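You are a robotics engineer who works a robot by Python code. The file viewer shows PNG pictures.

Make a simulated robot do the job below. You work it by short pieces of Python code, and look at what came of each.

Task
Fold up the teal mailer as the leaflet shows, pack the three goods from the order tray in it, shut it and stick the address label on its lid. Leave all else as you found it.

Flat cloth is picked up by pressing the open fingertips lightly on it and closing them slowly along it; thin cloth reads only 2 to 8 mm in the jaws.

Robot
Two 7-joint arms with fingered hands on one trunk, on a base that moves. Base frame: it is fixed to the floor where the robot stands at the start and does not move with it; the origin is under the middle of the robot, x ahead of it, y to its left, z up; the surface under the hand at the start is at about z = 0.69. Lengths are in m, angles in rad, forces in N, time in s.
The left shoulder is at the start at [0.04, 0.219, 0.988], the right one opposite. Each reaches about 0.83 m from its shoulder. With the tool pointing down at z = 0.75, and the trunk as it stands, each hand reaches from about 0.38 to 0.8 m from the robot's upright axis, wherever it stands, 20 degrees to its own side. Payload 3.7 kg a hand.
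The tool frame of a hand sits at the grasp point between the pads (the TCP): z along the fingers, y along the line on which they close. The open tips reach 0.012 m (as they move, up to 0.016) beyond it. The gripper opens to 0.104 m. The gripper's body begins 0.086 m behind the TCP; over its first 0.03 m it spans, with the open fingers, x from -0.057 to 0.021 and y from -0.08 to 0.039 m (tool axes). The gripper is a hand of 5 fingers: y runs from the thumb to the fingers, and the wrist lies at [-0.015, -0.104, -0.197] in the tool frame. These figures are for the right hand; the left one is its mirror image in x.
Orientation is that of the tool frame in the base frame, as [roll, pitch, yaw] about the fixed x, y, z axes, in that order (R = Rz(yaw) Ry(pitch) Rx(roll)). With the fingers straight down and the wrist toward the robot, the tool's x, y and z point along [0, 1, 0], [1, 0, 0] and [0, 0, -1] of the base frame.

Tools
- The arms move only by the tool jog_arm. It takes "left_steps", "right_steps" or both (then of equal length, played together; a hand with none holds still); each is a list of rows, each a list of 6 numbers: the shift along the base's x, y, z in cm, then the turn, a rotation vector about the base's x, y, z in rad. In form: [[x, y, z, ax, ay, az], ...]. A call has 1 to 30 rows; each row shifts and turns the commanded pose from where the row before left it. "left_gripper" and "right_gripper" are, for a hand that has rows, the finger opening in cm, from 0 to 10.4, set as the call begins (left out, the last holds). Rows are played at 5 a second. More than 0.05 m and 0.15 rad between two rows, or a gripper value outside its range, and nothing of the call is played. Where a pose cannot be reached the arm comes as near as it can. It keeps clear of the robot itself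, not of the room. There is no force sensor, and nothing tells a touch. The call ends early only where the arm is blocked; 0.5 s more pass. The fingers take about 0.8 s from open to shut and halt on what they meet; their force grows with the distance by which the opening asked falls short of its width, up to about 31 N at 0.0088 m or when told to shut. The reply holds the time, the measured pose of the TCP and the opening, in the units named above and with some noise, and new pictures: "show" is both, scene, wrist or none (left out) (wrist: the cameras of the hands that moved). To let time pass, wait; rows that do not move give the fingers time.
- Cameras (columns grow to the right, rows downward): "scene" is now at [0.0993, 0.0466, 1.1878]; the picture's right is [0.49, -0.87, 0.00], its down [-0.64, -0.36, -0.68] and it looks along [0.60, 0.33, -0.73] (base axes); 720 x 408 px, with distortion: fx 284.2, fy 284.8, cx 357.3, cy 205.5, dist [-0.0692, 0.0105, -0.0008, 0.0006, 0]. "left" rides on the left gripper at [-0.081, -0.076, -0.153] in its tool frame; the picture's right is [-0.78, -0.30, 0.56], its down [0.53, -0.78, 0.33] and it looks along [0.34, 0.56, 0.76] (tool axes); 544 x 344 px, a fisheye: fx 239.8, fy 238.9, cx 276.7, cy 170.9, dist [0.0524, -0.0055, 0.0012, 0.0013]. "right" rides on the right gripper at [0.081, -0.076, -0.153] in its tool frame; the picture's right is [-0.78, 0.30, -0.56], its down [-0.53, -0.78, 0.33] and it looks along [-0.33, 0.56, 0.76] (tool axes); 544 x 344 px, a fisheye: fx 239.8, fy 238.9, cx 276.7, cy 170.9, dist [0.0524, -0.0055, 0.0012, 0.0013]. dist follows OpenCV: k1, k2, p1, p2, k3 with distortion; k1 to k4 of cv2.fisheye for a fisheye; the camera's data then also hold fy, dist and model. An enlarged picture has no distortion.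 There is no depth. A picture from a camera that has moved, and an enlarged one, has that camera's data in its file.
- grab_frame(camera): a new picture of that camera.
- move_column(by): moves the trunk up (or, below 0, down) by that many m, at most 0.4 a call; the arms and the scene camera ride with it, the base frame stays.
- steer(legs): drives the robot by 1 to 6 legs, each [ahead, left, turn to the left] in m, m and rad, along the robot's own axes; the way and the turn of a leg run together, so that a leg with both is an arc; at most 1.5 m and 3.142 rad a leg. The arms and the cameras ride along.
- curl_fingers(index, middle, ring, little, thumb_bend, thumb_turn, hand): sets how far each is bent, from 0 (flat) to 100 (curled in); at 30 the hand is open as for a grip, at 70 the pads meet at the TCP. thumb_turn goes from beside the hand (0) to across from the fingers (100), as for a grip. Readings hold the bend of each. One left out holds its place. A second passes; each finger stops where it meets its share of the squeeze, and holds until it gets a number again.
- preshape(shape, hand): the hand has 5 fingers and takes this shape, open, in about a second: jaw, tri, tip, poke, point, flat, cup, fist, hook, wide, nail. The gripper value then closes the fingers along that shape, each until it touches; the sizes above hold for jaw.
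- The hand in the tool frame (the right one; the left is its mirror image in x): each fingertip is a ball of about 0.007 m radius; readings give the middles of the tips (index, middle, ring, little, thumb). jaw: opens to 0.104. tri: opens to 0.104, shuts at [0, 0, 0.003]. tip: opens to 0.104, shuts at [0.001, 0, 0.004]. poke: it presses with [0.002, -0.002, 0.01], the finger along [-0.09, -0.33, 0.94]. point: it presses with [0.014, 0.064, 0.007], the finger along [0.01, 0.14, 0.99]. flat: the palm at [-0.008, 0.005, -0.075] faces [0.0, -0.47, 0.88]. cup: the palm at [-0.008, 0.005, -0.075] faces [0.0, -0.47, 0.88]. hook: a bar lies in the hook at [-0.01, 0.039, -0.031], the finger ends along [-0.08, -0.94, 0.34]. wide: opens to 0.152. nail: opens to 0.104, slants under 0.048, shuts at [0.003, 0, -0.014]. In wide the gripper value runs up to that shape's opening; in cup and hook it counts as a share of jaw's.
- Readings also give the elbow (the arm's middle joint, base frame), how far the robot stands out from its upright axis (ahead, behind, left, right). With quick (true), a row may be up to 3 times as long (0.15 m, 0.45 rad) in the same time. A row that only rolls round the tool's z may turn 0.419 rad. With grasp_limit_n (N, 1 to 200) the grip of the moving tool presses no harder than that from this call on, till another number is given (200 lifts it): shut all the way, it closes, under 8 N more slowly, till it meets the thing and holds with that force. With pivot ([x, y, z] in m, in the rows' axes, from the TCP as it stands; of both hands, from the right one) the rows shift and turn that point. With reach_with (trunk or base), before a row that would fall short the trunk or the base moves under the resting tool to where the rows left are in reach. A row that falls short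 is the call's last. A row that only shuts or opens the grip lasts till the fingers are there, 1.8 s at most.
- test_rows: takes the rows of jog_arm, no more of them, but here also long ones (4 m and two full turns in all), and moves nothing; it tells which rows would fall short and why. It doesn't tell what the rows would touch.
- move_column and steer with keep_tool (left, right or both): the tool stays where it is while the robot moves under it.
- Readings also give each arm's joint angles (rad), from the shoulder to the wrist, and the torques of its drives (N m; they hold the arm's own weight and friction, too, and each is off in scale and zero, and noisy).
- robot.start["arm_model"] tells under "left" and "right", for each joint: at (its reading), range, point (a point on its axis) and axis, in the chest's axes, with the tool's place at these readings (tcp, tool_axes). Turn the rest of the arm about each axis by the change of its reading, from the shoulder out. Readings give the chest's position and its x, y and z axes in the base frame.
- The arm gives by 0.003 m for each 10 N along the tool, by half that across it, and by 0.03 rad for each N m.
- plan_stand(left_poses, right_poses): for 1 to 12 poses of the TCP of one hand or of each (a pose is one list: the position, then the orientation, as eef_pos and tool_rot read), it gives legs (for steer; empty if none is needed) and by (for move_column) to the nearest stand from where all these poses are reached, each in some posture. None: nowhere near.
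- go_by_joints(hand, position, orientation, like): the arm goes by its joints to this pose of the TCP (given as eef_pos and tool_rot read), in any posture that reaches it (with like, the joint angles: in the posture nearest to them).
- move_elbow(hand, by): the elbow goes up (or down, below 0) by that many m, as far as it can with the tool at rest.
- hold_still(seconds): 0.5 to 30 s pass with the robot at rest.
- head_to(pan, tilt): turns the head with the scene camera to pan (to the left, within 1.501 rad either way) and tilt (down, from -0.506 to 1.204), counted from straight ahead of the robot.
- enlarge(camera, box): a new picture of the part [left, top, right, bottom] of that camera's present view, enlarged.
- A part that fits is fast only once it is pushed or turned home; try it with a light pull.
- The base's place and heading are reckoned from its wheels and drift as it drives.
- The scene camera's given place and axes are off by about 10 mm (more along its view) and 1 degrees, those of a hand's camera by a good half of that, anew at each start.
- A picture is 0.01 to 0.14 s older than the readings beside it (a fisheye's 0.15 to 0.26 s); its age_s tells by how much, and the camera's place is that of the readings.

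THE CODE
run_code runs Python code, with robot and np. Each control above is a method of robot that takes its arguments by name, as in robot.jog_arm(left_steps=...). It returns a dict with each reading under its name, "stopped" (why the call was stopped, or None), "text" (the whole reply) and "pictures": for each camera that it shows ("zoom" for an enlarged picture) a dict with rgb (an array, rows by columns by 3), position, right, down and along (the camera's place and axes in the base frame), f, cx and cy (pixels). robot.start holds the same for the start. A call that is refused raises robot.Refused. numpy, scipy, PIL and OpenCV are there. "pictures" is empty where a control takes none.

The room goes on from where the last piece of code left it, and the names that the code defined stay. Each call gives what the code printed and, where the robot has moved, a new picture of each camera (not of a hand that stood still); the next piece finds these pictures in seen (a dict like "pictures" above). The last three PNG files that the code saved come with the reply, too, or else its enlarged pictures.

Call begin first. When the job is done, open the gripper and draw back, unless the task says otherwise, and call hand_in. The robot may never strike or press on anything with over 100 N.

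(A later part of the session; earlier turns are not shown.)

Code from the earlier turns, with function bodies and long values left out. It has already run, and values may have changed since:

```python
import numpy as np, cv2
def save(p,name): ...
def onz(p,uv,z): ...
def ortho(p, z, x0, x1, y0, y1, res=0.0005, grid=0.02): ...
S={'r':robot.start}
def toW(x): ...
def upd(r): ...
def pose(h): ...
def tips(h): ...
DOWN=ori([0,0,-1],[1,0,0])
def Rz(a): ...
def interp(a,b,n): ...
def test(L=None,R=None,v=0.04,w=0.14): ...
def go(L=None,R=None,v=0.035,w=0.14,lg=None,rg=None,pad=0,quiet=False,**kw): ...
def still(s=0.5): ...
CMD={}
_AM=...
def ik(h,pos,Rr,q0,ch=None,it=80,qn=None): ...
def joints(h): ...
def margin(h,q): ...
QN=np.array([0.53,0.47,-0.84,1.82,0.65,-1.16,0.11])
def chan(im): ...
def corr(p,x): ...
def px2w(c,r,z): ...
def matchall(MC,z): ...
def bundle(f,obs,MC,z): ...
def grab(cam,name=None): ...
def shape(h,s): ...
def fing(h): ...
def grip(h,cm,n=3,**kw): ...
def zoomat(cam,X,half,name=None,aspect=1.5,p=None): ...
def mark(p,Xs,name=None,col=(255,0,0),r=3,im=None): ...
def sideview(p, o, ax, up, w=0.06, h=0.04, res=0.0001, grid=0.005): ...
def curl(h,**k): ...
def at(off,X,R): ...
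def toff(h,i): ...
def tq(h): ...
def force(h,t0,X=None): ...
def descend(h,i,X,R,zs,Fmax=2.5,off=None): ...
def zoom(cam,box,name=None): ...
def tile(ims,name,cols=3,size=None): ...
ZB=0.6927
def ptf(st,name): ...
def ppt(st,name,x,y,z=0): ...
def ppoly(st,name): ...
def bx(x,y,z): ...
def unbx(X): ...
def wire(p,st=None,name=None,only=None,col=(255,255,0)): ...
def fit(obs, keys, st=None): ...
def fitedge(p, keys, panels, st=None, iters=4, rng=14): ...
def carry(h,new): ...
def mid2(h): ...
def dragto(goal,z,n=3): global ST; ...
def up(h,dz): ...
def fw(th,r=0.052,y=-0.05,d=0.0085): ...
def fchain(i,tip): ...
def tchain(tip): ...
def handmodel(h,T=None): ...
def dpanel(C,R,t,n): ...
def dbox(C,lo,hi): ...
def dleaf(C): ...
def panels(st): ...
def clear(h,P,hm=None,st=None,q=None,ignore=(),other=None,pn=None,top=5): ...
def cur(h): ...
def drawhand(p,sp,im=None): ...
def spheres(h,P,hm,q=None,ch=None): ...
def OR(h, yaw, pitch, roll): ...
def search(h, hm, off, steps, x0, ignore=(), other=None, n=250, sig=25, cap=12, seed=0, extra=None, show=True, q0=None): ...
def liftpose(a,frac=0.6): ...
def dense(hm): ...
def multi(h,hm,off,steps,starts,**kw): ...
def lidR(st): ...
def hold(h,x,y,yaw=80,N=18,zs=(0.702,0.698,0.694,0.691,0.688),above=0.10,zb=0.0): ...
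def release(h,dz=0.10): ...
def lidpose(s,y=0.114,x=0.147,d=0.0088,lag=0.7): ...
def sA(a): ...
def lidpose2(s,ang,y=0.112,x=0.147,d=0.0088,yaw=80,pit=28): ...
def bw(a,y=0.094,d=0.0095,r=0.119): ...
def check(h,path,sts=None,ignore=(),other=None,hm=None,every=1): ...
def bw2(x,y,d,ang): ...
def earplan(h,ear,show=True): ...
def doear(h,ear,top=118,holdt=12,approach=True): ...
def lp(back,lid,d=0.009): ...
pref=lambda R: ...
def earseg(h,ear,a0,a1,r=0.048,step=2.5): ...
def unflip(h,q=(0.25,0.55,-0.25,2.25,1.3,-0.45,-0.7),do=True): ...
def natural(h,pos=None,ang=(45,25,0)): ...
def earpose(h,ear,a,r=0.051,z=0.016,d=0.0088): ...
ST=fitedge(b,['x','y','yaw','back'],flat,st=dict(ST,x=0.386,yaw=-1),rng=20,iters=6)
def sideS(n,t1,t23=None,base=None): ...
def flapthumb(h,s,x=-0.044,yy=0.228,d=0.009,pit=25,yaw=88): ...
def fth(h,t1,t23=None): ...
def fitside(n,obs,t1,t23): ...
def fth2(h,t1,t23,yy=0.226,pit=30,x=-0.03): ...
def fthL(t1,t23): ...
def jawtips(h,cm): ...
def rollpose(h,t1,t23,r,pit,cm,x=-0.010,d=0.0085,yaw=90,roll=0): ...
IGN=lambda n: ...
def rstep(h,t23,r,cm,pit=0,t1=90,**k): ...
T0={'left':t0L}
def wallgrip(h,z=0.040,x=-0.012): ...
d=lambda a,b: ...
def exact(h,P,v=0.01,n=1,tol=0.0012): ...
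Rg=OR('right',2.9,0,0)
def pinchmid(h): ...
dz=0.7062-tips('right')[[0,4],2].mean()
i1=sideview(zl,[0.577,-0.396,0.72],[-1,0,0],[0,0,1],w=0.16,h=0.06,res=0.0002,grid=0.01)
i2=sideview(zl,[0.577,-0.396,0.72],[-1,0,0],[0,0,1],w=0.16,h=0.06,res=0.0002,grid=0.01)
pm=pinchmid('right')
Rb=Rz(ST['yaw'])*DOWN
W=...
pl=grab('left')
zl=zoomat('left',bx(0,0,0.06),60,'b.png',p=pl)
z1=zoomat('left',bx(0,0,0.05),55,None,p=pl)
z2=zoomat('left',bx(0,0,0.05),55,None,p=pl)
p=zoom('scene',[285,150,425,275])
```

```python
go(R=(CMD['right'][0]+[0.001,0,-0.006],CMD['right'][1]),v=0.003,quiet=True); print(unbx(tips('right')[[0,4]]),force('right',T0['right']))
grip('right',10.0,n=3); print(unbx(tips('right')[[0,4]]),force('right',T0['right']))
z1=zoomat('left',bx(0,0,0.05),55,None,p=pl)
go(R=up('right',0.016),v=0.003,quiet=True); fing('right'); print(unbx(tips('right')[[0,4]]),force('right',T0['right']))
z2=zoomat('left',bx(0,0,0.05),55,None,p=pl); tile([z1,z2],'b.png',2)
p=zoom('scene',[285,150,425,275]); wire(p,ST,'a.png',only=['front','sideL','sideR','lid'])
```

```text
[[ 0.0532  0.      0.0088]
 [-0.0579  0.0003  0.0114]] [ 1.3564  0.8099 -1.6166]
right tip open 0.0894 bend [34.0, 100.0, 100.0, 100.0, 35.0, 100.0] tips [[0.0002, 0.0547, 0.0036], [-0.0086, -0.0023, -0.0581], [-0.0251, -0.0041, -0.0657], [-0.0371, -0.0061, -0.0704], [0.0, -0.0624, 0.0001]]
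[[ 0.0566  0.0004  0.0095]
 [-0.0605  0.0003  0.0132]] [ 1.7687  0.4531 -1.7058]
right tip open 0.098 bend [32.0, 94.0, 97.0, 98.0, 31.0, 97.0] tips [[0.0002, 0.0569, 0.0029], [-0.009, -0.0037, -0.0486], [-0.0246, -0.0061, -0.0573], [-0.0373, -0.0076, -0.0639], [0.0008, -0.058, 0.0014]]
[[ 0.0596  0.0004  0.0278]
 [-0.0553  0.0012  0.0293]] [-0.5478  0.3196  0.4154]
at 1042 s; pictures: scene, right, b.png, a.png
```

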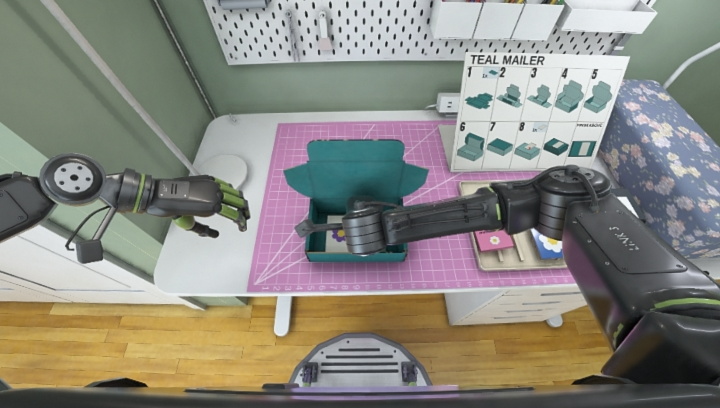

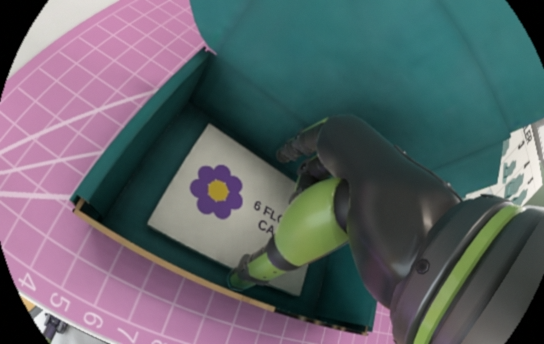

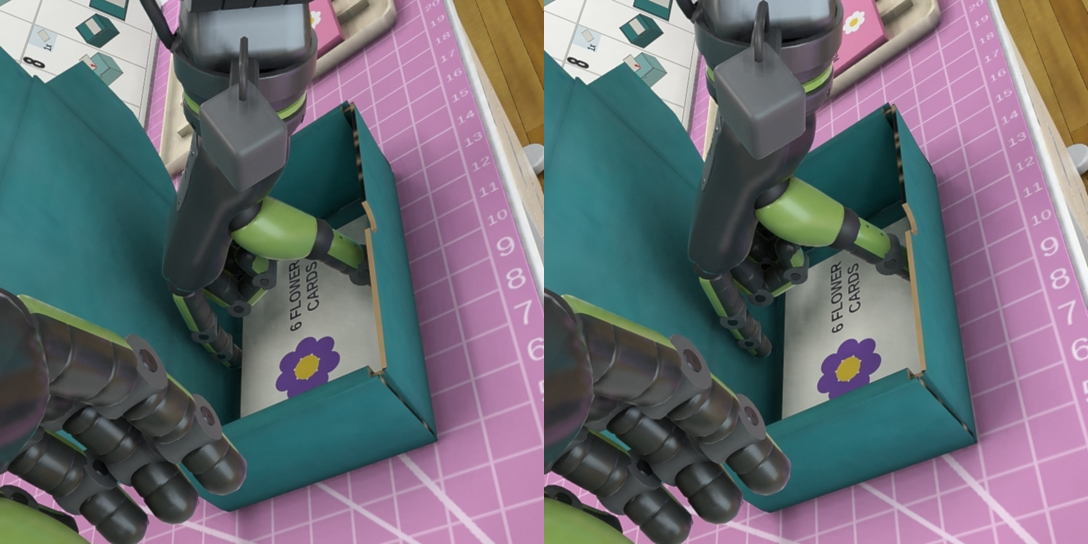

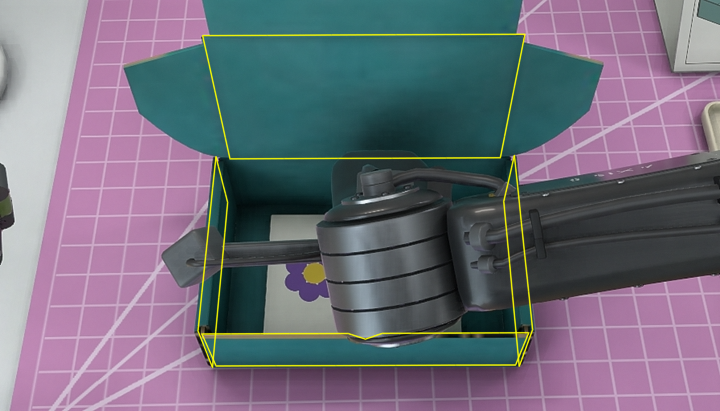

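```python
grip('right',7.0,n=2)
go(R=[up('right',0.05),(CMD['right'][0]+[-0.02,0,0.08],CMD['right'][1])],v=0.02,quiet=True)
CO=np.array([0.4623,-0.466]); Rg=OR('right',92.5,0,0)
W=[(np.array([0.44,-0.20,0.82]),OR('right',30,0,0)),(np.array([0.45,-0.38,0.81]),OR('right',70,0,0)),(np.r_[CO+[-0.004,0],0.78],Rg)]
check('right',W); go(R=W); print(joints('right'))
shape('right','jaw'); grip('right',10.2,n=2)
exact('right',(np.r_[CO+[-0.004,0],0.735],Rg)); print(tips('right'))
pr=grab('right'); zc=zoomat('right',[0.46,-0.45,0.71],140,None,p=pr,aspect=1)
save(ortho(zc,0.7105,0.39,0.53,-0.56,-0.38,res=0.00025,grid=0.01),'a.png')
p=zoom('scene',[285,150,425,275],'b.png')
```

```text
right tip open 0.0655 bend [44.0, 93.0, 95.0, 96.0, 44.0, 100.0] tips [[0.0007, 0.0413, 0.0037], [-0.0093, -0.0049, -0.0468], [-0.0252, -0.0073, -0.0552], [-0.0365, -0.0074, -0.0618], [-0.0001, -0.0432, 0.0033]]
0 [(67.9, 'index', 'dustR'), (87.2, 'indextip', 'sideR'), (87.2, 'indextip', 'stripR')] 0.0 mg 0.14 j4 2.37
1 [(73.8, 'indextip', 'goods'), (90.8, 'indextip', 'tray'), (106.8, 'indextip', 'table')] 0.0 mg 0.72 j4 1.74
2 [(32.1, 'thumbtip', 'label'), (43.8, 'indextip', 'goods'), (60.8, 'indextip', 'tray')] 0.0 mg 0.59 j4 1.21
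right pos [ 0.4596 -0.4648  0.7776] err mm [ 1.3  1.2 -2.4] rot err [0.008 0.    0.002] open 0.0656
[ 1.422  1.285 -1.93   1.199  2.4   -1.286 -1.995]
right jaw open 0.0942 bend [32.0, 35.0, 33.0, 40.0, 34.0, 97.0] tips [[0.0058, 0.0549, 0.0039], [-0.0112, 0.0518, 0.0049], [-0.0273, 0.0547, 0.0011], [-0.0429, 0.0488, -0.0147], [-0.0002, -0.0591, 0.002]]
right jaw open 0.0985 bend [31.0, 31.0, 31.0, 31.0, 33.0, 97.0] tips [[0.006, 0.0568, 0.0023], [-0.0106, 0.0572, 0.0037], [-0.0273, 0.0583, 0.0], [-0.0441, 0.0574, -0.0188], [0.0003, -0.0579, 0.0029]]
right at [ 0.4584 -0.4666  0.7341] err [ 0.1 -0.6 -0.9]
[[ 0.4498 -0.4102  0.7319]
 [ 0.4664 -0.409   0.7305]
 [ 0.483  -0.4072  0.7342]
 [ 0.4999 -0.4074  0.753 ]
 [ 0.4606 -0.5245  0.7311]]
at 1053 s; pictures: scene, right, a.png, b.png
```

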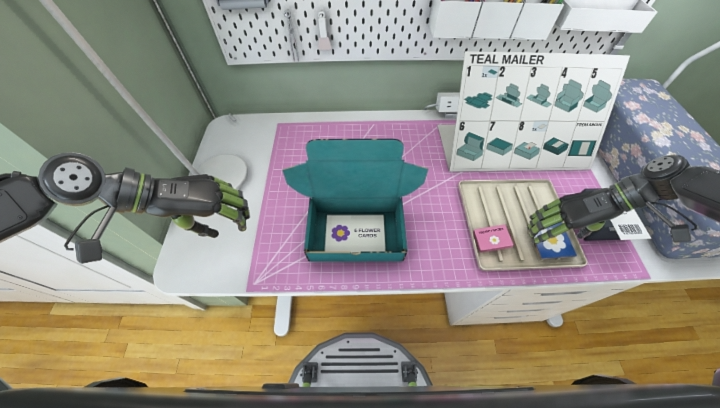

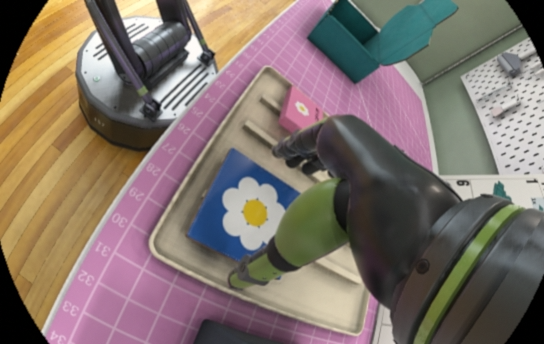

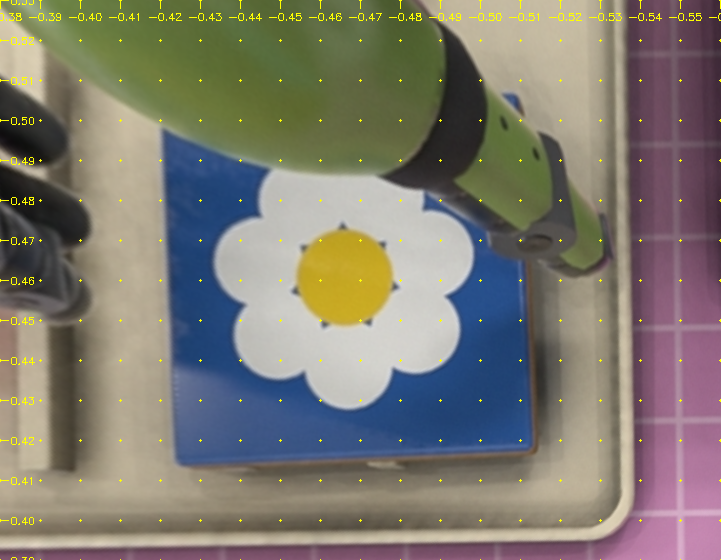

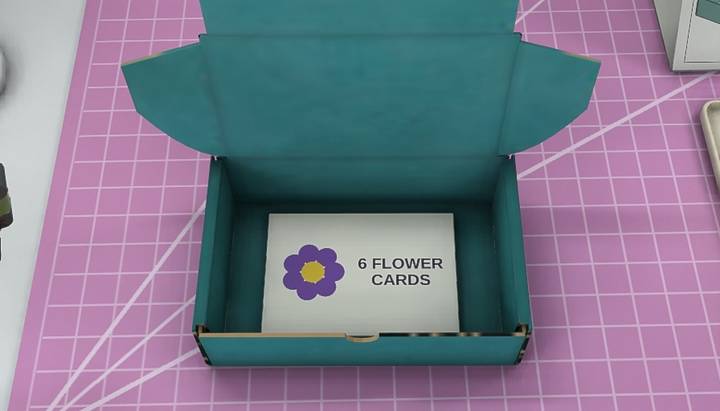

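```python
go(R=(CMD['right'][0]+[0,0.002,-0.015],CMD['right'][1]),v=0.008,quiet=True,pad=1); dz=0.7062-tips('right')[[0,1,4],2].mean(); go(R=up('right',dz),v=0.003,pad=1,quiet=True)
print(tips('right')[[0,1,2,4]])
grip('right',7.0,n=5,grasp_limit_n=12); Pg=pose('right'); print(tips('right')[[0,1,2,4]])
go(R=up('right',0.014),v=0.004,quiet=True); fing('right')
pl=grab('left'); zl=zoomat('left',[0.46,-0.466,0.725],18,'a.png',p=pl); zb=zoom('scene',[500,190,600,275],'b.png')
p=zoom('scene',[265,130,440,290]) if False else None
```

```text
[[ 0.4489 -0.407   0.7046]
 [ 0.4657 -0.405   0.7037]
 [ 0.4821 -0.4041  0.707 ]
 [ 0.4596 -0.5213  0.7032]]
right jaw open 0.0893 bend [34.0, 36.0, 36.0, 38.0, 37.0, 98.0] tips [[0.0059, 0.0536, 0.0047], [-0.0112, 0.0512, 0.0037], [-0.0283, 0.0503, 0.0003], [-0.0429, 0.05, -0.0148], [0.0, -0.049, 0.0028]]
[[ 0.4491 -0.41    0.7026]
 [ 0.4663 -0.4116  0.7036]
 [ 0.4834 -0.4118  0.707 ]
 [ 0.4597 -0.5122  0.7037]]
right jaw open 0.0893 bend [34.0, 36.0, 36.0, 38.0, 37.0, 98.0] tips [[0.0059, 0.0536, 0.0047], [-0.0112, 0.0512, 0.0037], [-0.0283, 0.0503, 0.0003], [-0.0429, 0.05, -0.0148], [0.0, -0.049, 0.0028]]
at 1058 s; pictures: scene, right, a.png, b.png
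```

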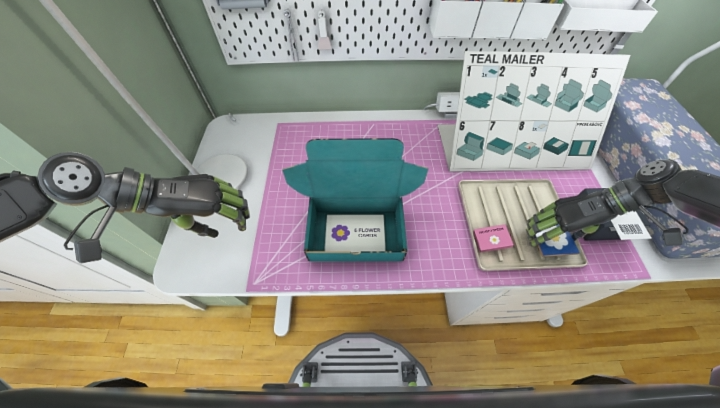

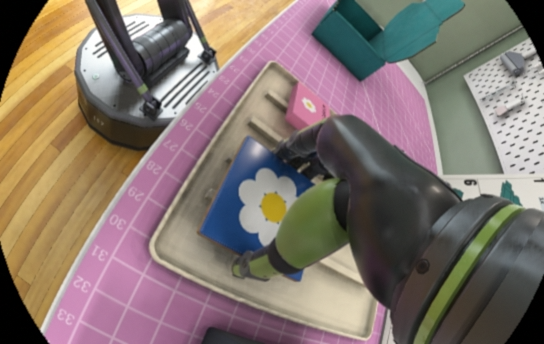

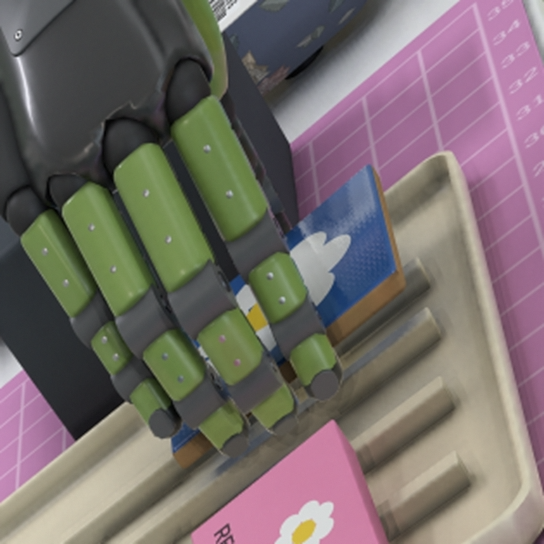

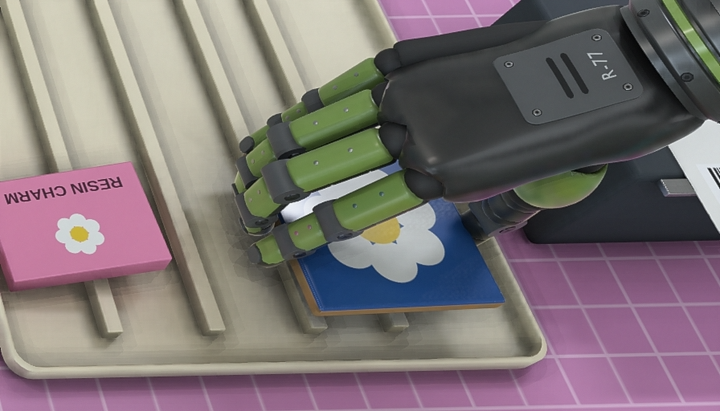

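```python
oc=Pg[1].inv().apply(np.array([0.461,-0.462,0.7035])-Pg[0]); Rb=Rz(ST['yaw'])*OR('right',90,0,0)
W=[at(oc,[0.455,-0.45,0.79],Rg),at(oc,bx(-0.025,-0.25,0.10),Rb),at(oc,bx(-0.02,0,0.095),Rb),at(oc,bx(-0.002,0,0.08),Rb),at(oc,bx(-0.002,0,0.034),Rb)]
check('right',W,other=cur('left'))
go(R=W[:4],v=0.02,quiet=True); exact('right',W[4],v=0.01); still(); T0['right']=tq('right'); print(unbx(tips('right')))
dz=0.0195-unbx(tips('right'))[[0,1,4],2].min(); go(R=up('right',dz),v=0.003,quiet=True,pad=1); print(unbx(tips('right'))[:,2],force('right',T0['right']))
grip('right',9.7,n=3)
go(R=[up('right',0.02)],v=0.005,quiet=True); go(R=[up('right',0.06),(CMD['right'][0]+[-0.03,-0.05,0.085],CMD['right'][1]),(np.array([0.44,-0.30,0.82]),OR('right',80,0,0))],v=0.025)
p=zoom('scene',[285,150,425,275],'b.png')
```

```text
0 [(48.3, 'thumbtip', 'label'), (56.2, 'indextip', 'goods'), (73.2, 'indextip', 'tray')] 0.0 mg 0.53 j4 1.33
1 [(60.8, 'thumbtip', 'goods'), (63.7, 'little', 'dustR'), (77.8, 'thumbtip', 'tray')] 0.0 mg 0.59 j4 1.83
2 [(33.7, 'palm', 'tuck'), (35.1, 'palm', 'lid'), (41.7, 'indextip', 'front')] 0.0 mg 0.58 j4 1.81
3 [(15.4, 'palm', 'tuck'), (15.9, 'palm', 'lid'), (37.6, 'littletip', 'back')] 0.0 mg 0.6 j4 1.72
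4 [(14.3, 'palm', 'lid'), (16.5, 'wrist', 'tuck'), (20.5, 'littletip', 'back')] 0.0 mg 0.58 j4 1.63
right at [0.4832 0.0025 0.729 ] err [-0.1 -0.  -1.1]
[[-0.012   0.0525  0.0318]
 [ 0.0051  0.0501  0.0328]
 [ 0.0207  0.0504  0.0363]
 [ 0.0369  0.0489  0.0512]
 [-0.0059 -0.0501  0.0333]]
[0.0188 0.0197 0.0243 0.0381 0.0195] [0.6725 0.3975 2.5449]
right jaw open 0.0956 bend [34.0, 33.0, 34.0, 36.0, 33.0, 97.0] tips [[0.0055, 0.0529, 0.0041], [-0.0107, 0.0547, 0.0042], [-0.0269, 0.0541, -0.0004], [-0.0438, 0.0524, -0.0171], [0.0009, -0.0541, 0.0028]]
right pos [ 0.445  -0.2957  0.8164] err mm [ 5.   4.3 -3.6] rot err [0.005 0.    0.003] open 0.0972
at 1077 s; pictures: scene, right, b.png
```

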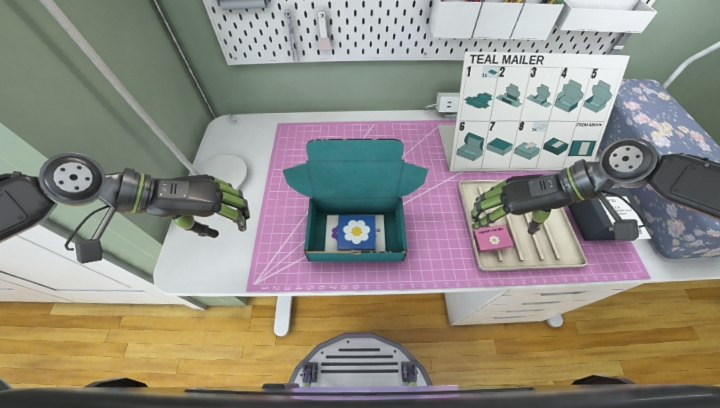

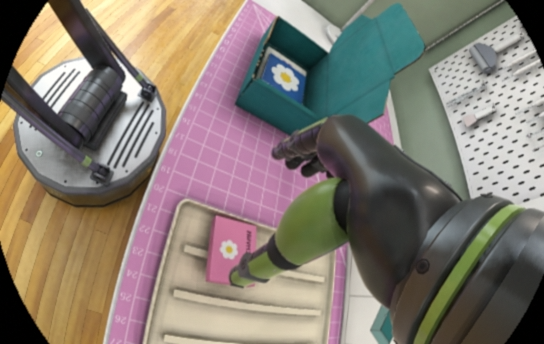

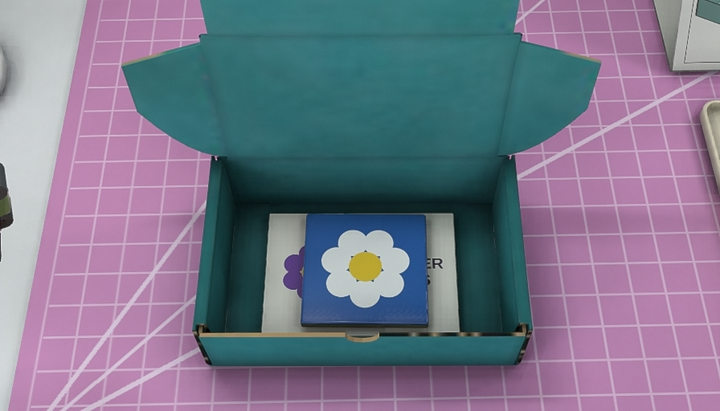

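```python
grip('right',7.2,n=2,grasp_limit_n=200)
Rg=OR('right',3.3,0,-11.5); CH0=np.array([0.4695,-0.3213,0.7092]); ax=Rg.apply([1,0,0]); nz=-Rg.apply([0,0,1]); print(ax,nz)
tp=CH0+ax*0.005+nz*0.0045
W=[(np.array([0.45,-0.31,0.81]),OR('right',40,0,-5)),(tp+nz*0.07,Rg)]
check('right',W+[(tp,Rg)]); go(R=W,quiet=True); exact('right',(tp+nz*0.022,Rg)); print(tips('right'),joints('right'))
pr=grab('right'); zc=zoomat('right',CH0,100,'a.png',p=pr,aspect=1)
pl=grab('left'); zl=zoomat('left',CH0+[0,0,0.01],18,None,p=pl); save(sideview(zl,[0.47,-0.315,0.72],[-1,0,0],[0,0,1],w=0.14,h=0.08,res=0.0002,grid=0.01),'b.png')
mark(zc,[[0.4405,-0.2855,0.708],[0.4444,-0.3585,0.7235],[0.4985,-0.354,0.7225],[0.4945,-0.282,0.7085]],'a.png',col=(0,255,255))
```

```text
right jaw open 0.0736 bend [42.0, 42.0, 42.0, 42.0, 42.0, 99.0] tips [[0.0064, 0.0431, 0.004], [-0.0114, 0.0437, 0.0037], [-0.0269, 0.0439, 0.0001], [-0.0414, 0.045, -0.0126], [0.0004, -0.0441, 0.0033]]
[-0.0564  0.9783 -0.1994] [-0.0115  0.199   0.9799]
0 [(73.0, 'indextip', 'goods'), (90.0, 'indextip', 'tray'), (106.0, 'indextip', 'table')] 0.0 mg 0.34 j4 2.17
1 [(43.5, 'indextip', 'goods'), (60.5, 'indextip', 'tray'), (76.5, 'indextip', 'table')] 0.0 mg 0.25 j4 2.26
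2 [(-24.9, 'indextip', 'goods'), (-8.1, 'indextip', 'tray'), (7.9, 'indextip', 'table')] 0.0 mg 0.42 j4 2.09
right at [ 0.4677 -0.3116  0.7344] err [-1.2 -0.5  0.2]
[[ 0.5104 -0.3036  0.7294]
 [ 0.5111 -0.3204  0.7326]
 [ 0.513  -0.3354  0.7397]
 [ 0.5148 -0.347   0.7551]
 [ 0.4237 -0.3144  0.7309]] [ 1.265  1.215 -2.004  2.161  0.241 -1.025  1.401]
at 1083 s; pictures: scene, right, b.png, a.png
```

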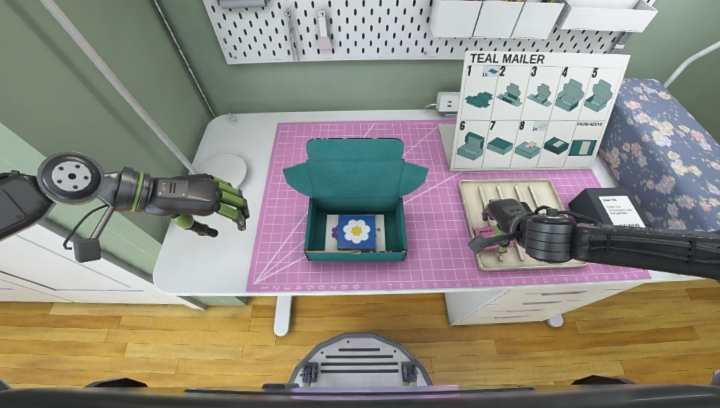

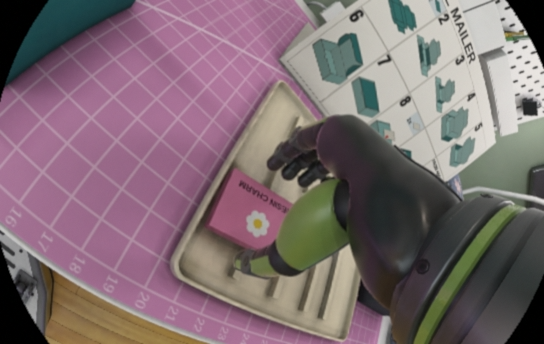

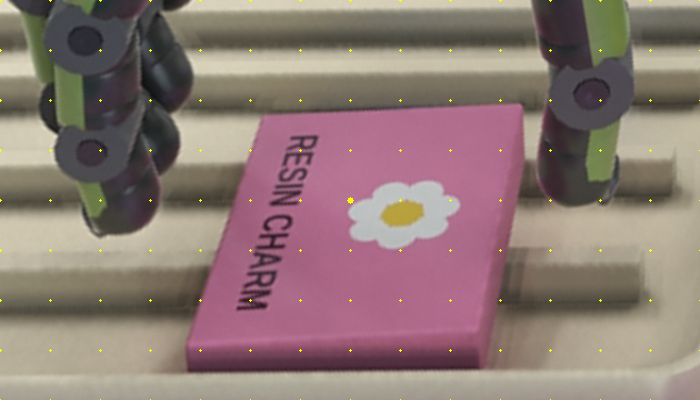

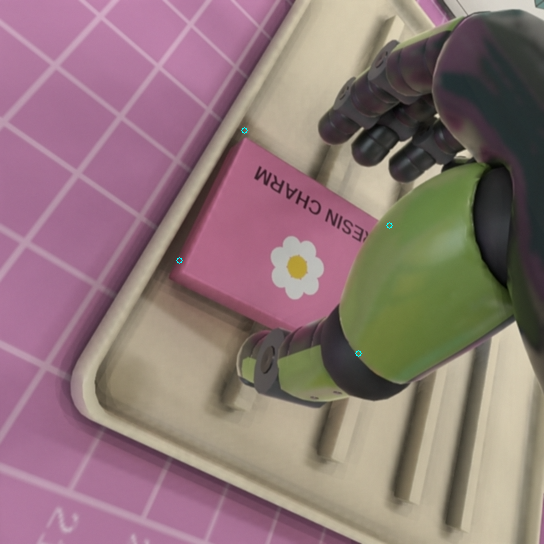

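```python
go(R=(CMD['right'][0]-nz*0.0205,Rg),v=0.005,quiet=True,pad=1); print(tips('right')[[0,1,2,4]])
grip('right',3.5,n=5,grasp_limit_n=9); Pg=pose('right'); Tg=tips('right'); print(Tg[[0,1,2,4]])
go(R=up('right',0.02),v=0.005,quiet=True); fing('right')
pl=grab('left'); zl=zoomat('left',CH0+[0,0,0.02],18,'a.png',p=pl)
```

```text
[[ 0.512  -0.3085  0.7093]
 [ 0.5127 -0.3252  0.7126]
 [ 0.5146 -0.3402  0.7198]
 [ 0.4253 -0.3193  0.7107]]
right jaw open 0.0488 bend [52.0, 52.0, 52.0, 56.0, 51.0, 100.0] tips [[0.0053, 0.0307, 0.0046], [-0.0106, 0.0314, 0.0042], [-0.028, 0.0312, 0.0002], [-0.0418, 0.0266, -0.0121], [0.0012, -0.0351, 0.0031]]
[[ 0.4999 -0.3106  0.7089]
 [ 0.5014 -0.326   0.7125]
 [ 0.5022 -0.3423  0.7198]
 [ 0.4344 -0.3182  0.7108]]
right jaw open 0.0487 bend [52.0, 52.0, 52.0, 56.0, 51.0, 100.0] tips [[0.0058, 0.029, 0.0042], [-0.0106, 0.0314, 0.0042], [-0.028, 0.0312, 0.0002], [-0.0418, 0.0266, -0.0121], [0.0012, -0.0351, 0.0031]]
at 1087 s; pictures: scene, right, a.png
```

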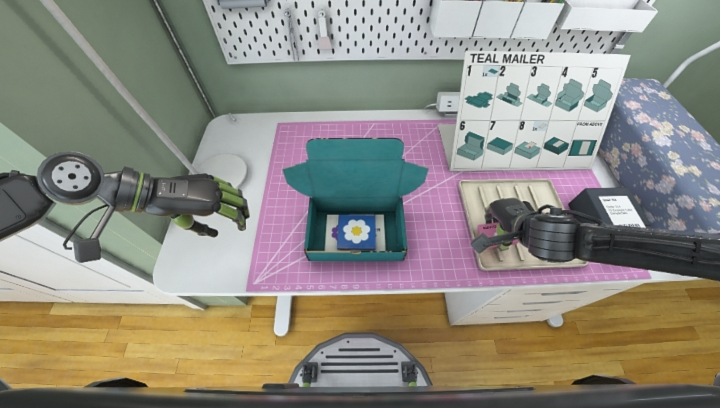

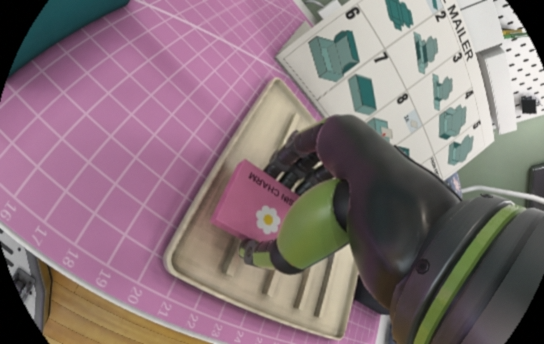

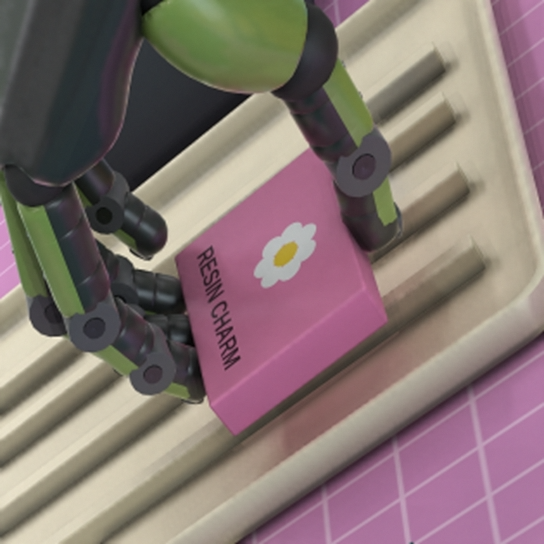

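```python
oc=Pg[1].inv().apply(np.array([0.4675,-0.3213,0.7092])-Pg[0]); Rb=Rz(ST['yaw'])*DOWN; print(oc)
W=[at(oc,[0.47,-0.31,0.785],Rg),at(oc,bx(-0.015,-0.14,0.10),OR('right',10,0,0)),at(oc,bx(-0.01,0,0.095),Rb),at(oc,bx(-0.001,0,0.075),Rb),at(oc,bx(-0.001,0,0.04),Rb)]
check('right',W,other=cur('left'))
go(R=W[:4],v=0.02,quiet=True); exact('right',W[4],v=0.01); still(); T0['right']=tq('right'); print(unbx(tips('right')))
z1=zoomat('left',bx(0,0,0.04),45,None,p=pl)
dz=0.0285-unbx(tips('right'))[[0,1,4],2].min(); go(R=up('right',dz),v=0.003,quiet=True,pad=1); print(unbx(tips('right'))[:,2],force('right',T0['right']))
z2=zoomat('left',bx(0,0,0.04),45,None,p=pl); tile([z1,z2],'a.png',2)
grip('right',6.3,n=3)
go(R=[up('right',0.02)],v=0.005,quiet=True); go(R=[(CMD['right'][0]+[-0.005,0,0.05],Rb),(CMD['right'][0]+[-0.03,-0.05,0.085],OR('right',15,0,0)),(np.array([0.43,-0.24,0.84]),OR('right',60,0,0))],v=0.025)
p=zoom('scene',[285,150,425,275],'b.png')
```

```text
[-0.0034 -0.0022  0.0059]
0 [(52.3, 'indextip', 'goods'), (69.3, 'indextip', 'tray'), (85.3, 'indextip', 'table')] 0.0 mg 0.25 j4 2.27
1 [(18.3, 'ring', 'dustR'), (33.2, 'indextip', 'sideR'), (33.2, 'indextip', 'stripR')] 0.0 mg 0.25 j4 2.26
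2 [(13.8, 'middle', 'lid'), (34.1, 'middle', 'tuck'), (35.2, 'thumbtip', 'front')] 0.0 mg 0.41 j4 2.0
3 [(4.3, 'middle', 'lid'), (24.7, 'middle', 'back'), (27.5, 'thumbtip', 'front')] 0.0 mg 0.47 j4 1.94
4 [(3.5, 'middle', 'lid'), (7.9, 'thumb', 'front'), (8.0, 'middle', 'back')] 0.0 mg 0.53 j4 1.87
right at [0.488  0.0082 0.7385] err [-2.2  1.1 -0.1]
[[ 0.0298  0.0114  0.0421]
 [ 0.0306 -0.0062  0.0414]
 [ 0.0303 -0.0236  0.045 ]
 [ 0.0258 -0.0373  0.0578]
 [-0.0341  0.0049  0.0434]]
[0.0291 0.0284 0.032  0.0448 0.0304] [0.9394 0.6834 0.6506]
right jaw open 0.0631 bend [45.0, 46.0, 46.0, 45.0, 46.0, 99.0] tips [[0.0059, 0.0393, 0.0037], [-0.0108, 0.0392, 0.0041], [-0.0276, 0.0393, 0.0003], [-0.0433, 0.0418, -0.0123], [0.0, -0.0398, 0.0026]]
right pos [ 0.4324 -0.2387  0.8388] err mm [ 2.4  1.3 -1.2] rot err [-0.007 -0.004 -0.   ] open 0.0634
at 1102 s; pictures: scene, right, a.png, b.png
```

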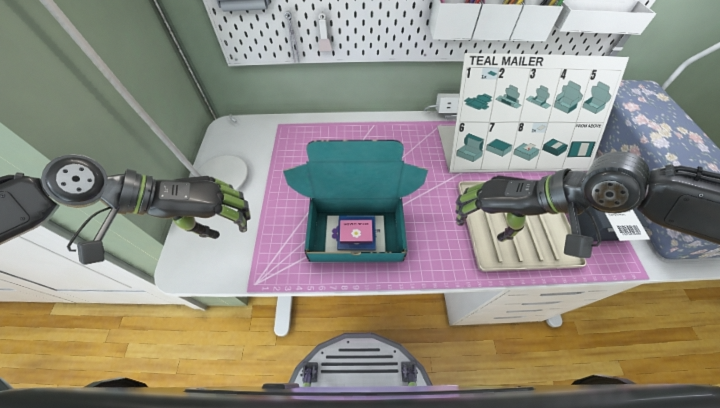

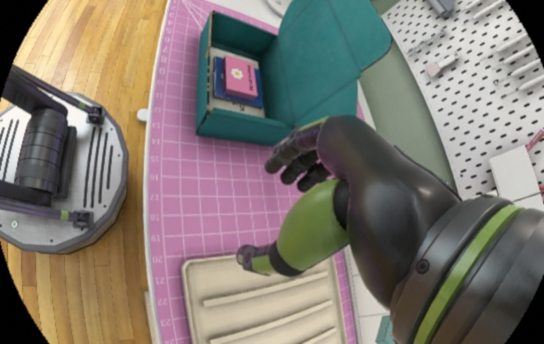

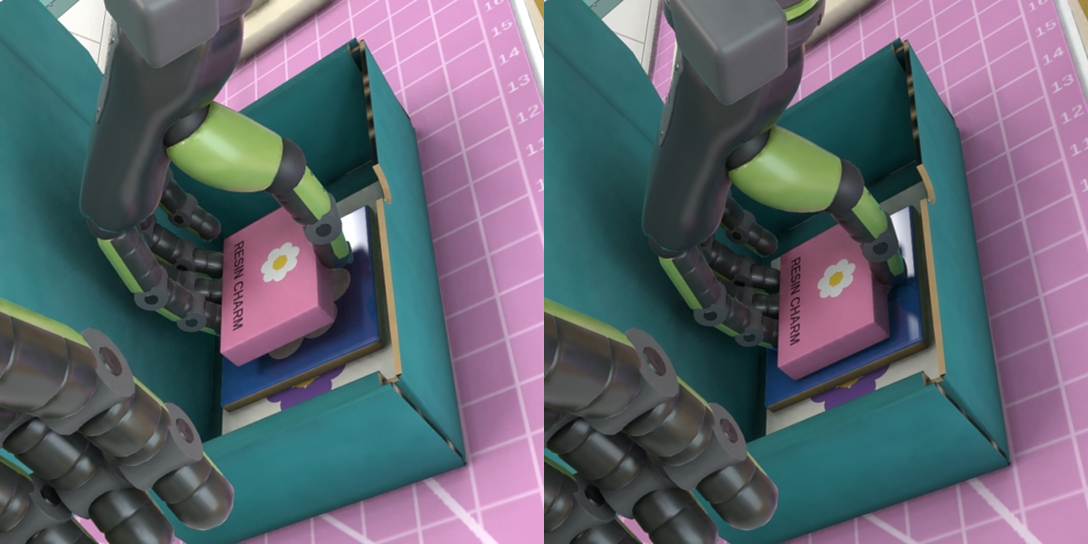

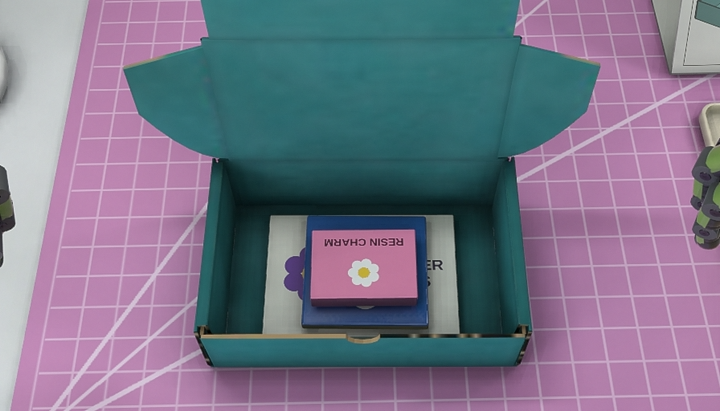

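```python
pp=p; p=zoom('scene',[265,130,440,290]); ST.update(fitedge(p,['x','y','yaw','lid'],['lid','tuck','dustL','dustR','front'],dict(ST)))
pl=grab('left'); zl=zoomat('left',bx(0,0,0.04),40,'a.png',p=pl)
print(unbx(onz(pp,[(313,230),(415,230),(418,297),(310,297)],ZB+0.035)))
def dustpose(h,th,r=0.047,s=0.068,al=0,cm=5.0,d=0.0085,st=None,roll=90):
    sg=1 if h=='left' else -1; n='dust'+('L' if sg>0 else 'R'); T=jawtips(h,cm)
    return at((T[0]+T[1])/2,ppt(dict(st or ST,**{n:th}),n,0.129+s,sg*(0.0965+r),-d),Rz(ST['yaw'])*OR(h,-al,0,roll))
hmR=dense(handmodel('right',jawtips('right',3.0)))
for x,y,yaw in [(0.003,-0.005,78),(0.0,-0.005,70),(0.0,0.0,60)]:
    P=(bx(x,y,0.046),Rz(ST['yaw'])*OR('right',yaw,0,0)); q,e=ik('right',*P,joints('right'),qn=joints('right'))
    print(x,y,yaw,clear('right',P,hmR,q=q,top=4),round(margin('right',q).min(),2))
PH=(bx(0.003,-0.005,0.046),Rz(ST['yaw'])*OR('right',78,0,0)); oth=spheres('right',PH,hmR,q)
hmL=dense(handmodel('left',jawtips('left',5.0)))
for roll in (90,75):
  q=joints('left')
  for th,r,al in [(0,.047,5),(30,.046,12),(60,.044,20),(90,.042,28),(112,.040,32)]:
    P=dustpose('left',th,r,al=al,roll=roll); q,e=ik('left',*P,q,qn=QN)
    print(roll,th,clear('left',P,hmL,st=dict(ST,dustL=th),q=q,other=oth,ignore=[(f+'tip','dustL') for f in ('index','middle','ring')],top=4),round(e,3),round(margin('left',q).min(),2),np.round(q,2))
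```

```text
{'x': 0.488, 'y': 0.004, 'yaw': -0.1, 'lid': -1.4} n 165 med px 0.51
[[ 0.0249  0.0363  0.035 ]
 [ 0.0244 -0.0376  0.035 ]
 [-0.0289 -0.038   0.035 ]
 [-0.0284  0.0369  0.035 ]]
0.003 -0.005 78 [(4.5, 'little', 'lid'), (8.1, 'littletip', 'back'), (25.5, 'palm', 'tuck'), (30.7, 'palm', 'dustR')] 0.64
0.0 -0.005 70 [(4.0, 'little', 'lid'), (8.8, 'littletip', 'back'), (33.5, 'middletip', 'base'), (34.8, 'palm', 'tuck')] 0.73
0.0 0.0 60 [(1.1, 'little', 'lid'), (7.2, 'littletip', 'back'), (33.5, 'middletip', 'base'), (35.2, 'middletip', 'table')] 0.7
90 0 [(10.8, 'index', 'dustL'), (38.1, 'middletip', 'lid'), (49.7, 'ringtip', 'sideL'), (50.4, 'ringtip', 'stripL')] 0.0 0.56 [-0.03  0.16  0.22  1.59  1.72 -1.06  0.03]
90 30 [(14.3, 'index', 'dustL'), (37.0, 'middletip', 'lid'), (47.4, 'ringtip', 'sideL'), (47.4, 'ringtip', 'stripL')] 0.0 0.49 [-0.18  0.08  0.24  1.75  1.67 -0.93  0.04]
90 60 [(16.9, 'index', 'dustL'), (35.3, 'middletip', 'lid'), (37.1, 'littletip', 'sideL'), (37.1, 'littletip', 'stripL')] 0.0 0.39 [-0.31 -0.01  0.19  1.89  1.61 -0.76  0.02]
90 90 [(16.4, 'middle', 'dustL'), (22.7, 'littletip', 'sideL'), (22.7, 'littletip', 'stripL'), (25.9, 'littletip', 'inL')] 0.0 0.3 [-0.41 -0.1   0.1   1.96  1.56 -0.56 -0.04]
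90 112 [(13.7, 'middle', 'dustL'), (19.0, 'littletip', 'stripL'), (19.1, 'littletip', 'sideL'), (19.4, 'littletip', 'inL')] 0.0 0.27 [-0.43 -0.13  0.02  1.97  1.54 -0.44 -0.09]
75 0 [(10.0, 'index', 'dustL'), (36.3, 'indextip', 'lid'), (55.3, 'ringtip', 'sideL'), (55.9, 'ringtip', 'stripL')] 0.0 0.72 [-0.05  0.32  0.1   1.76  1.51 -0.92  0.21]
75 30 [(13.2, 'index', 'dustL'), (35.5, 'indextip', 'lid'), (52.9, 'ringtip', 'sideL'), (52.9, 'ringtip', 'stripL')] 0.0 0.59 [-0.2   0.29  0.1   1.93  1.39 -0.78  0.31]
75 60 [(14.9, 'index', 'dustL'), (34.1, 'indextip', 'lid'), (43.9, 'ringtip', 'sideL'), (43.9, 'ringtip', 'stripL')] 0.0 0.45 [-0.33  0.23  0.03  2.06  1.16 -0.59  0.48]
75 90 [(14.4, 'index', 'dustL'), (32.6, 'littletip', 'sideL'), (32.6, 'littletip', 'stripL'), (33.1, 'indextip', 'lid')] 0.0 0.37 [-0.41  0.03 -0.    2.14  0.86 -0.55  0.57]
75 112 [(12.4, 'index', 'dustL'), (21.3, 'thumbtip', 'otherhand'), (26.0, 'littletip', 'sideL'), (26.0, 'littletip', 'stripL')] 0.0 0.29 [-0.43 -0.11 -0.03  2.15  0.72 -0.52  0.57]
at 1102 s; pictures: a.png
```

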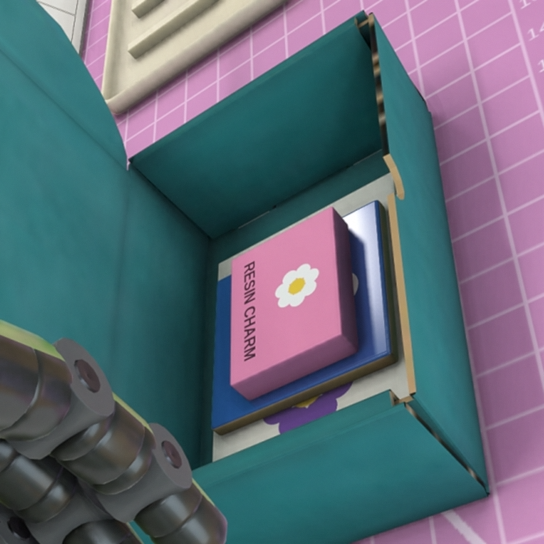

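```python
def holdstack(h,x,y,yaw,N=13,ztop=0.035,roll=0):
    K=h[0].upper(); R=Rz(ST['yaw'])*OR(h,yaw,0,roll)
    W=[(bx(x-0.025,y,0.11),R),(bx(x-0.004,y,0.085),R),(bx(x,y,ztop+0.018),R)]
    check(h,W,other=cur('left' if h=='right' else 'right'))
    go(**{K:W[:2]},v=0.025,quiet=True); exact(h,W[2]); still(); T0[h]=tq(h)
    for k in range(7):
        go(**{K:up(h,-0.006 if k==0 else -0.0025)},v=0.003,quiet=True); F=force(h,T0[h])
        if F[2]>N: break
    print('hold',h,k,np.round(F,1),np.round(unbx(tips(h))[[0,1,4]]*1000,1).tolist())
grip('right',3.0,n=2,grasp_limit_n=200); grip('left',5.0,n=2)
holdstack('right',0.006,-0.004,88)
P0=dustpose('left',0,0.047,al=5,d=0.018); A=(P0[0]+[0,0.05,0],P0[1])
check('left',interp(CMD['left'],A,4)+[P0],other=cur('right'))
go(L=A,quiet=True); go(L=P0,v=0.015); print(unbx(tips('left')),joints('left'))
p=zoom('scene',[255,130,430,280],'a.png')
```

```text
right jaw open 0.0305 bend [59.0, 59.0, 58.0, 59.0, 59.0, 100.0] tips [[0.0058, 0.0216, 0.0037], [-0.011, 0.022, 0.0031], [-0.0277, 0.0226, 0.0003], [-0.0422, 0.0249, -0.0122], [-0.0003, -0.0225, 0.0035]]
left jaw open 0.0478 bend [51.0, 51.0, 51.0, 51.0, 52.0, 100.0] tips [[-0.0065, 0.0318, 0.004], [0.0108, 0.0319, 0.0045], [0.0281, 0.0315, 0.0005], [0.0429, 0.0339, -0.0124], [-0.0005, -0.0332, 0.0026]]
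0 [(31.1, 'palm', 'lid'), (31.1, 'palm', 'tuck'), (54.1, 'indextip', 'front')] 0.0 mg 0.66 j4 1.82
1 [(9.5, 'palm', 'lid'), (9.6, 'palm', 'tuck'), (32.3, 'littletip', 'back')] 0.0 mg 0.68 j4 1.7
2 [(4.7, 'palm', 'lid'), (9.2, 'littletip', 'back'), (9.9, 'wrist', 'tuck')] 0.0 mg 0.67 j4 1.62
right at [0.4954 0.0003 0.7465] err [1.5 0.4 0.8]
hold right 3 [-2.  -2.4 16.3] [[1.9, 19.0, 41.5], [19.4, 19.4, 43.2], [6.8, -25.9, 43.8]]
0 [(39.3, 'wrist', 'closet'), (74.7, 'ring', 'dustL'), (116.6, 'middle', 'lid')] 0.0 mg 0.33 j4 1.84
1 [(20.6, 'wrist', 'closet'), (53.7, 'middle', 'dustL'), (101.6, 'index', 'lid')] 0.0 mg 0.03 j4 1.64
2 [(30.0, 'wrist', 'closet'), (37.7, 'indextip', 'dustL'), (88.9, 'indextip', 'lid')] 0.0 mg 0.03 j4 1.52
3 [(37.5, 'middletip', 'dustL'), (66.2, 'wrist', 'closet'), (66.9, 'palm', 'lampbase')] 0.0 mg 0.03 j4 1.49
4 [(9.1, 'indextip', 'dustL'), (40.3, 'middletip', 'lid'), (50.6, 'ringtip', 'sideL')] 0.0 mg 0.07 j4 1.57
left pos [0.5426 0.1493 0.8249] err mm [ 0.5  0.9 -0.3] rot err [-0.002  0.002  0.002] open 0.0483
[[0.0865 0.1442 0.1386]
 [0.0866 0.1437 0.1213]
 [0.0858 0.1476 0.104 ]
 [0.087  0.1607 0.0892]
 [0.0216 0.1398 0.1328]] [ 0.077  0.745 -0.475  1.602  2.691 -0.51  -0.461]
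at 1118 s; pictures: scene, right, left, a.png
```

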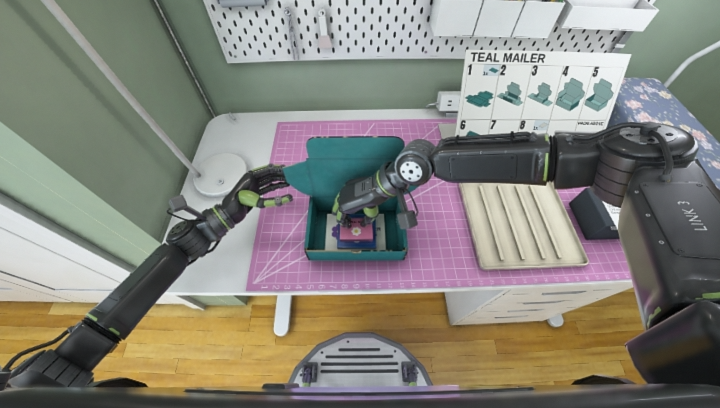

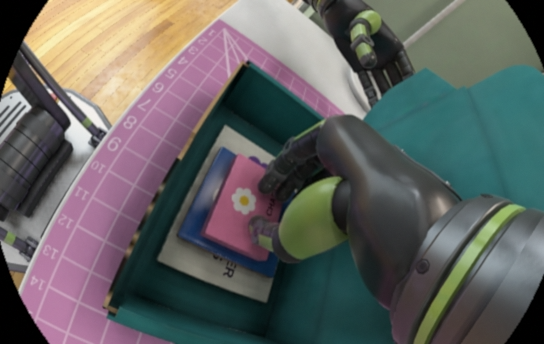

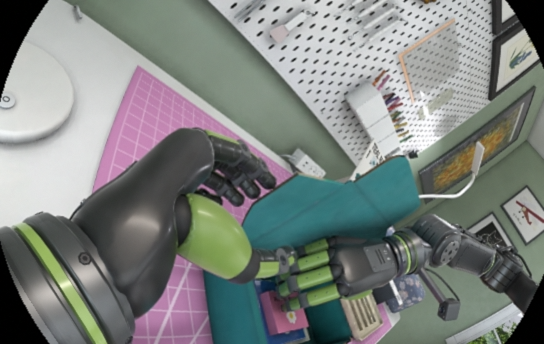

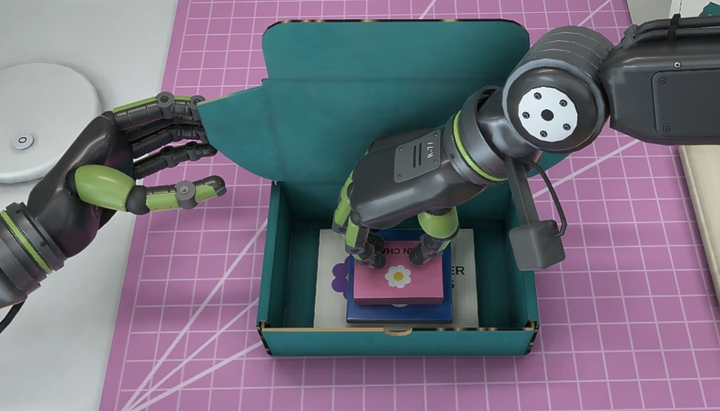

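```python
print(toW(S['r']['left_elbow']),_AM['left']['rng'].round(2).tolist())
upd(robot.move_elbow(hand='left',by=-0.08)); print(joints('left'),toW(S['r']['left_elbow']),pose('left')[0]-CMD['left'][0])
def dpath(h,ths,**k): return [dustpose(h,t,np.interp(t,[0,112],[.046,.039]),al=np.interp(t,[0,60,112],[5,20,32]),**k) for t in ths]
path=dpath('left',(0,10,20,30,40,50,60,70,80,90,100,110)); print(test(L=path)[:200])
still(); T0['left']=tq('left')
go(L=path[:6],v=0.006,w=0.06); print(force('left',T0['left']),unbx(tips('left'))[:3])
p=zoom('scene',[255,130,430,280]); wire(p,dict(ST,dustL=50),'a.png',only=['dustL','lid','front','tuck'])
```

```text
[0.1526 0.4282 0.888 ] [[-1.15, 2.97], [-0.4, 2.57], [-2.57, 2.57], [0.03, 2.51], [-2.86, 2.86], [-2.01, 2.01], [-3.0, 3.0]]
[-0.003  0.131  0.243  1.606  1.663 -1.073  0.075] [0.1379 0.2634 0.8138] [-0.0013  0.0005 -0.0002]
every row is in reach
left fingertips at the last pose, as now bent (base frame): [[0.412, 0.761, 0.832], [0.412, 0.761, 0.815], [0.409, 0.764, 0.798], [0.403, 0.774, 0.783], [0.362, 0.718, 0.826]]
left pos [0.4973 0.127  0.8248] err mm [ 0.  -1.6 -1.6] rot err [-0.001 -0.     0.001] open 0.0501
[ 7.5626 -1.1924  0.1299] [[0.0407 0.1288 0.1386]
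 [0.041  0.1283 0.1213]
 [0.0413 0.1324 0.1044]]
at 1123 s; pictures: scene, left, a.png
```

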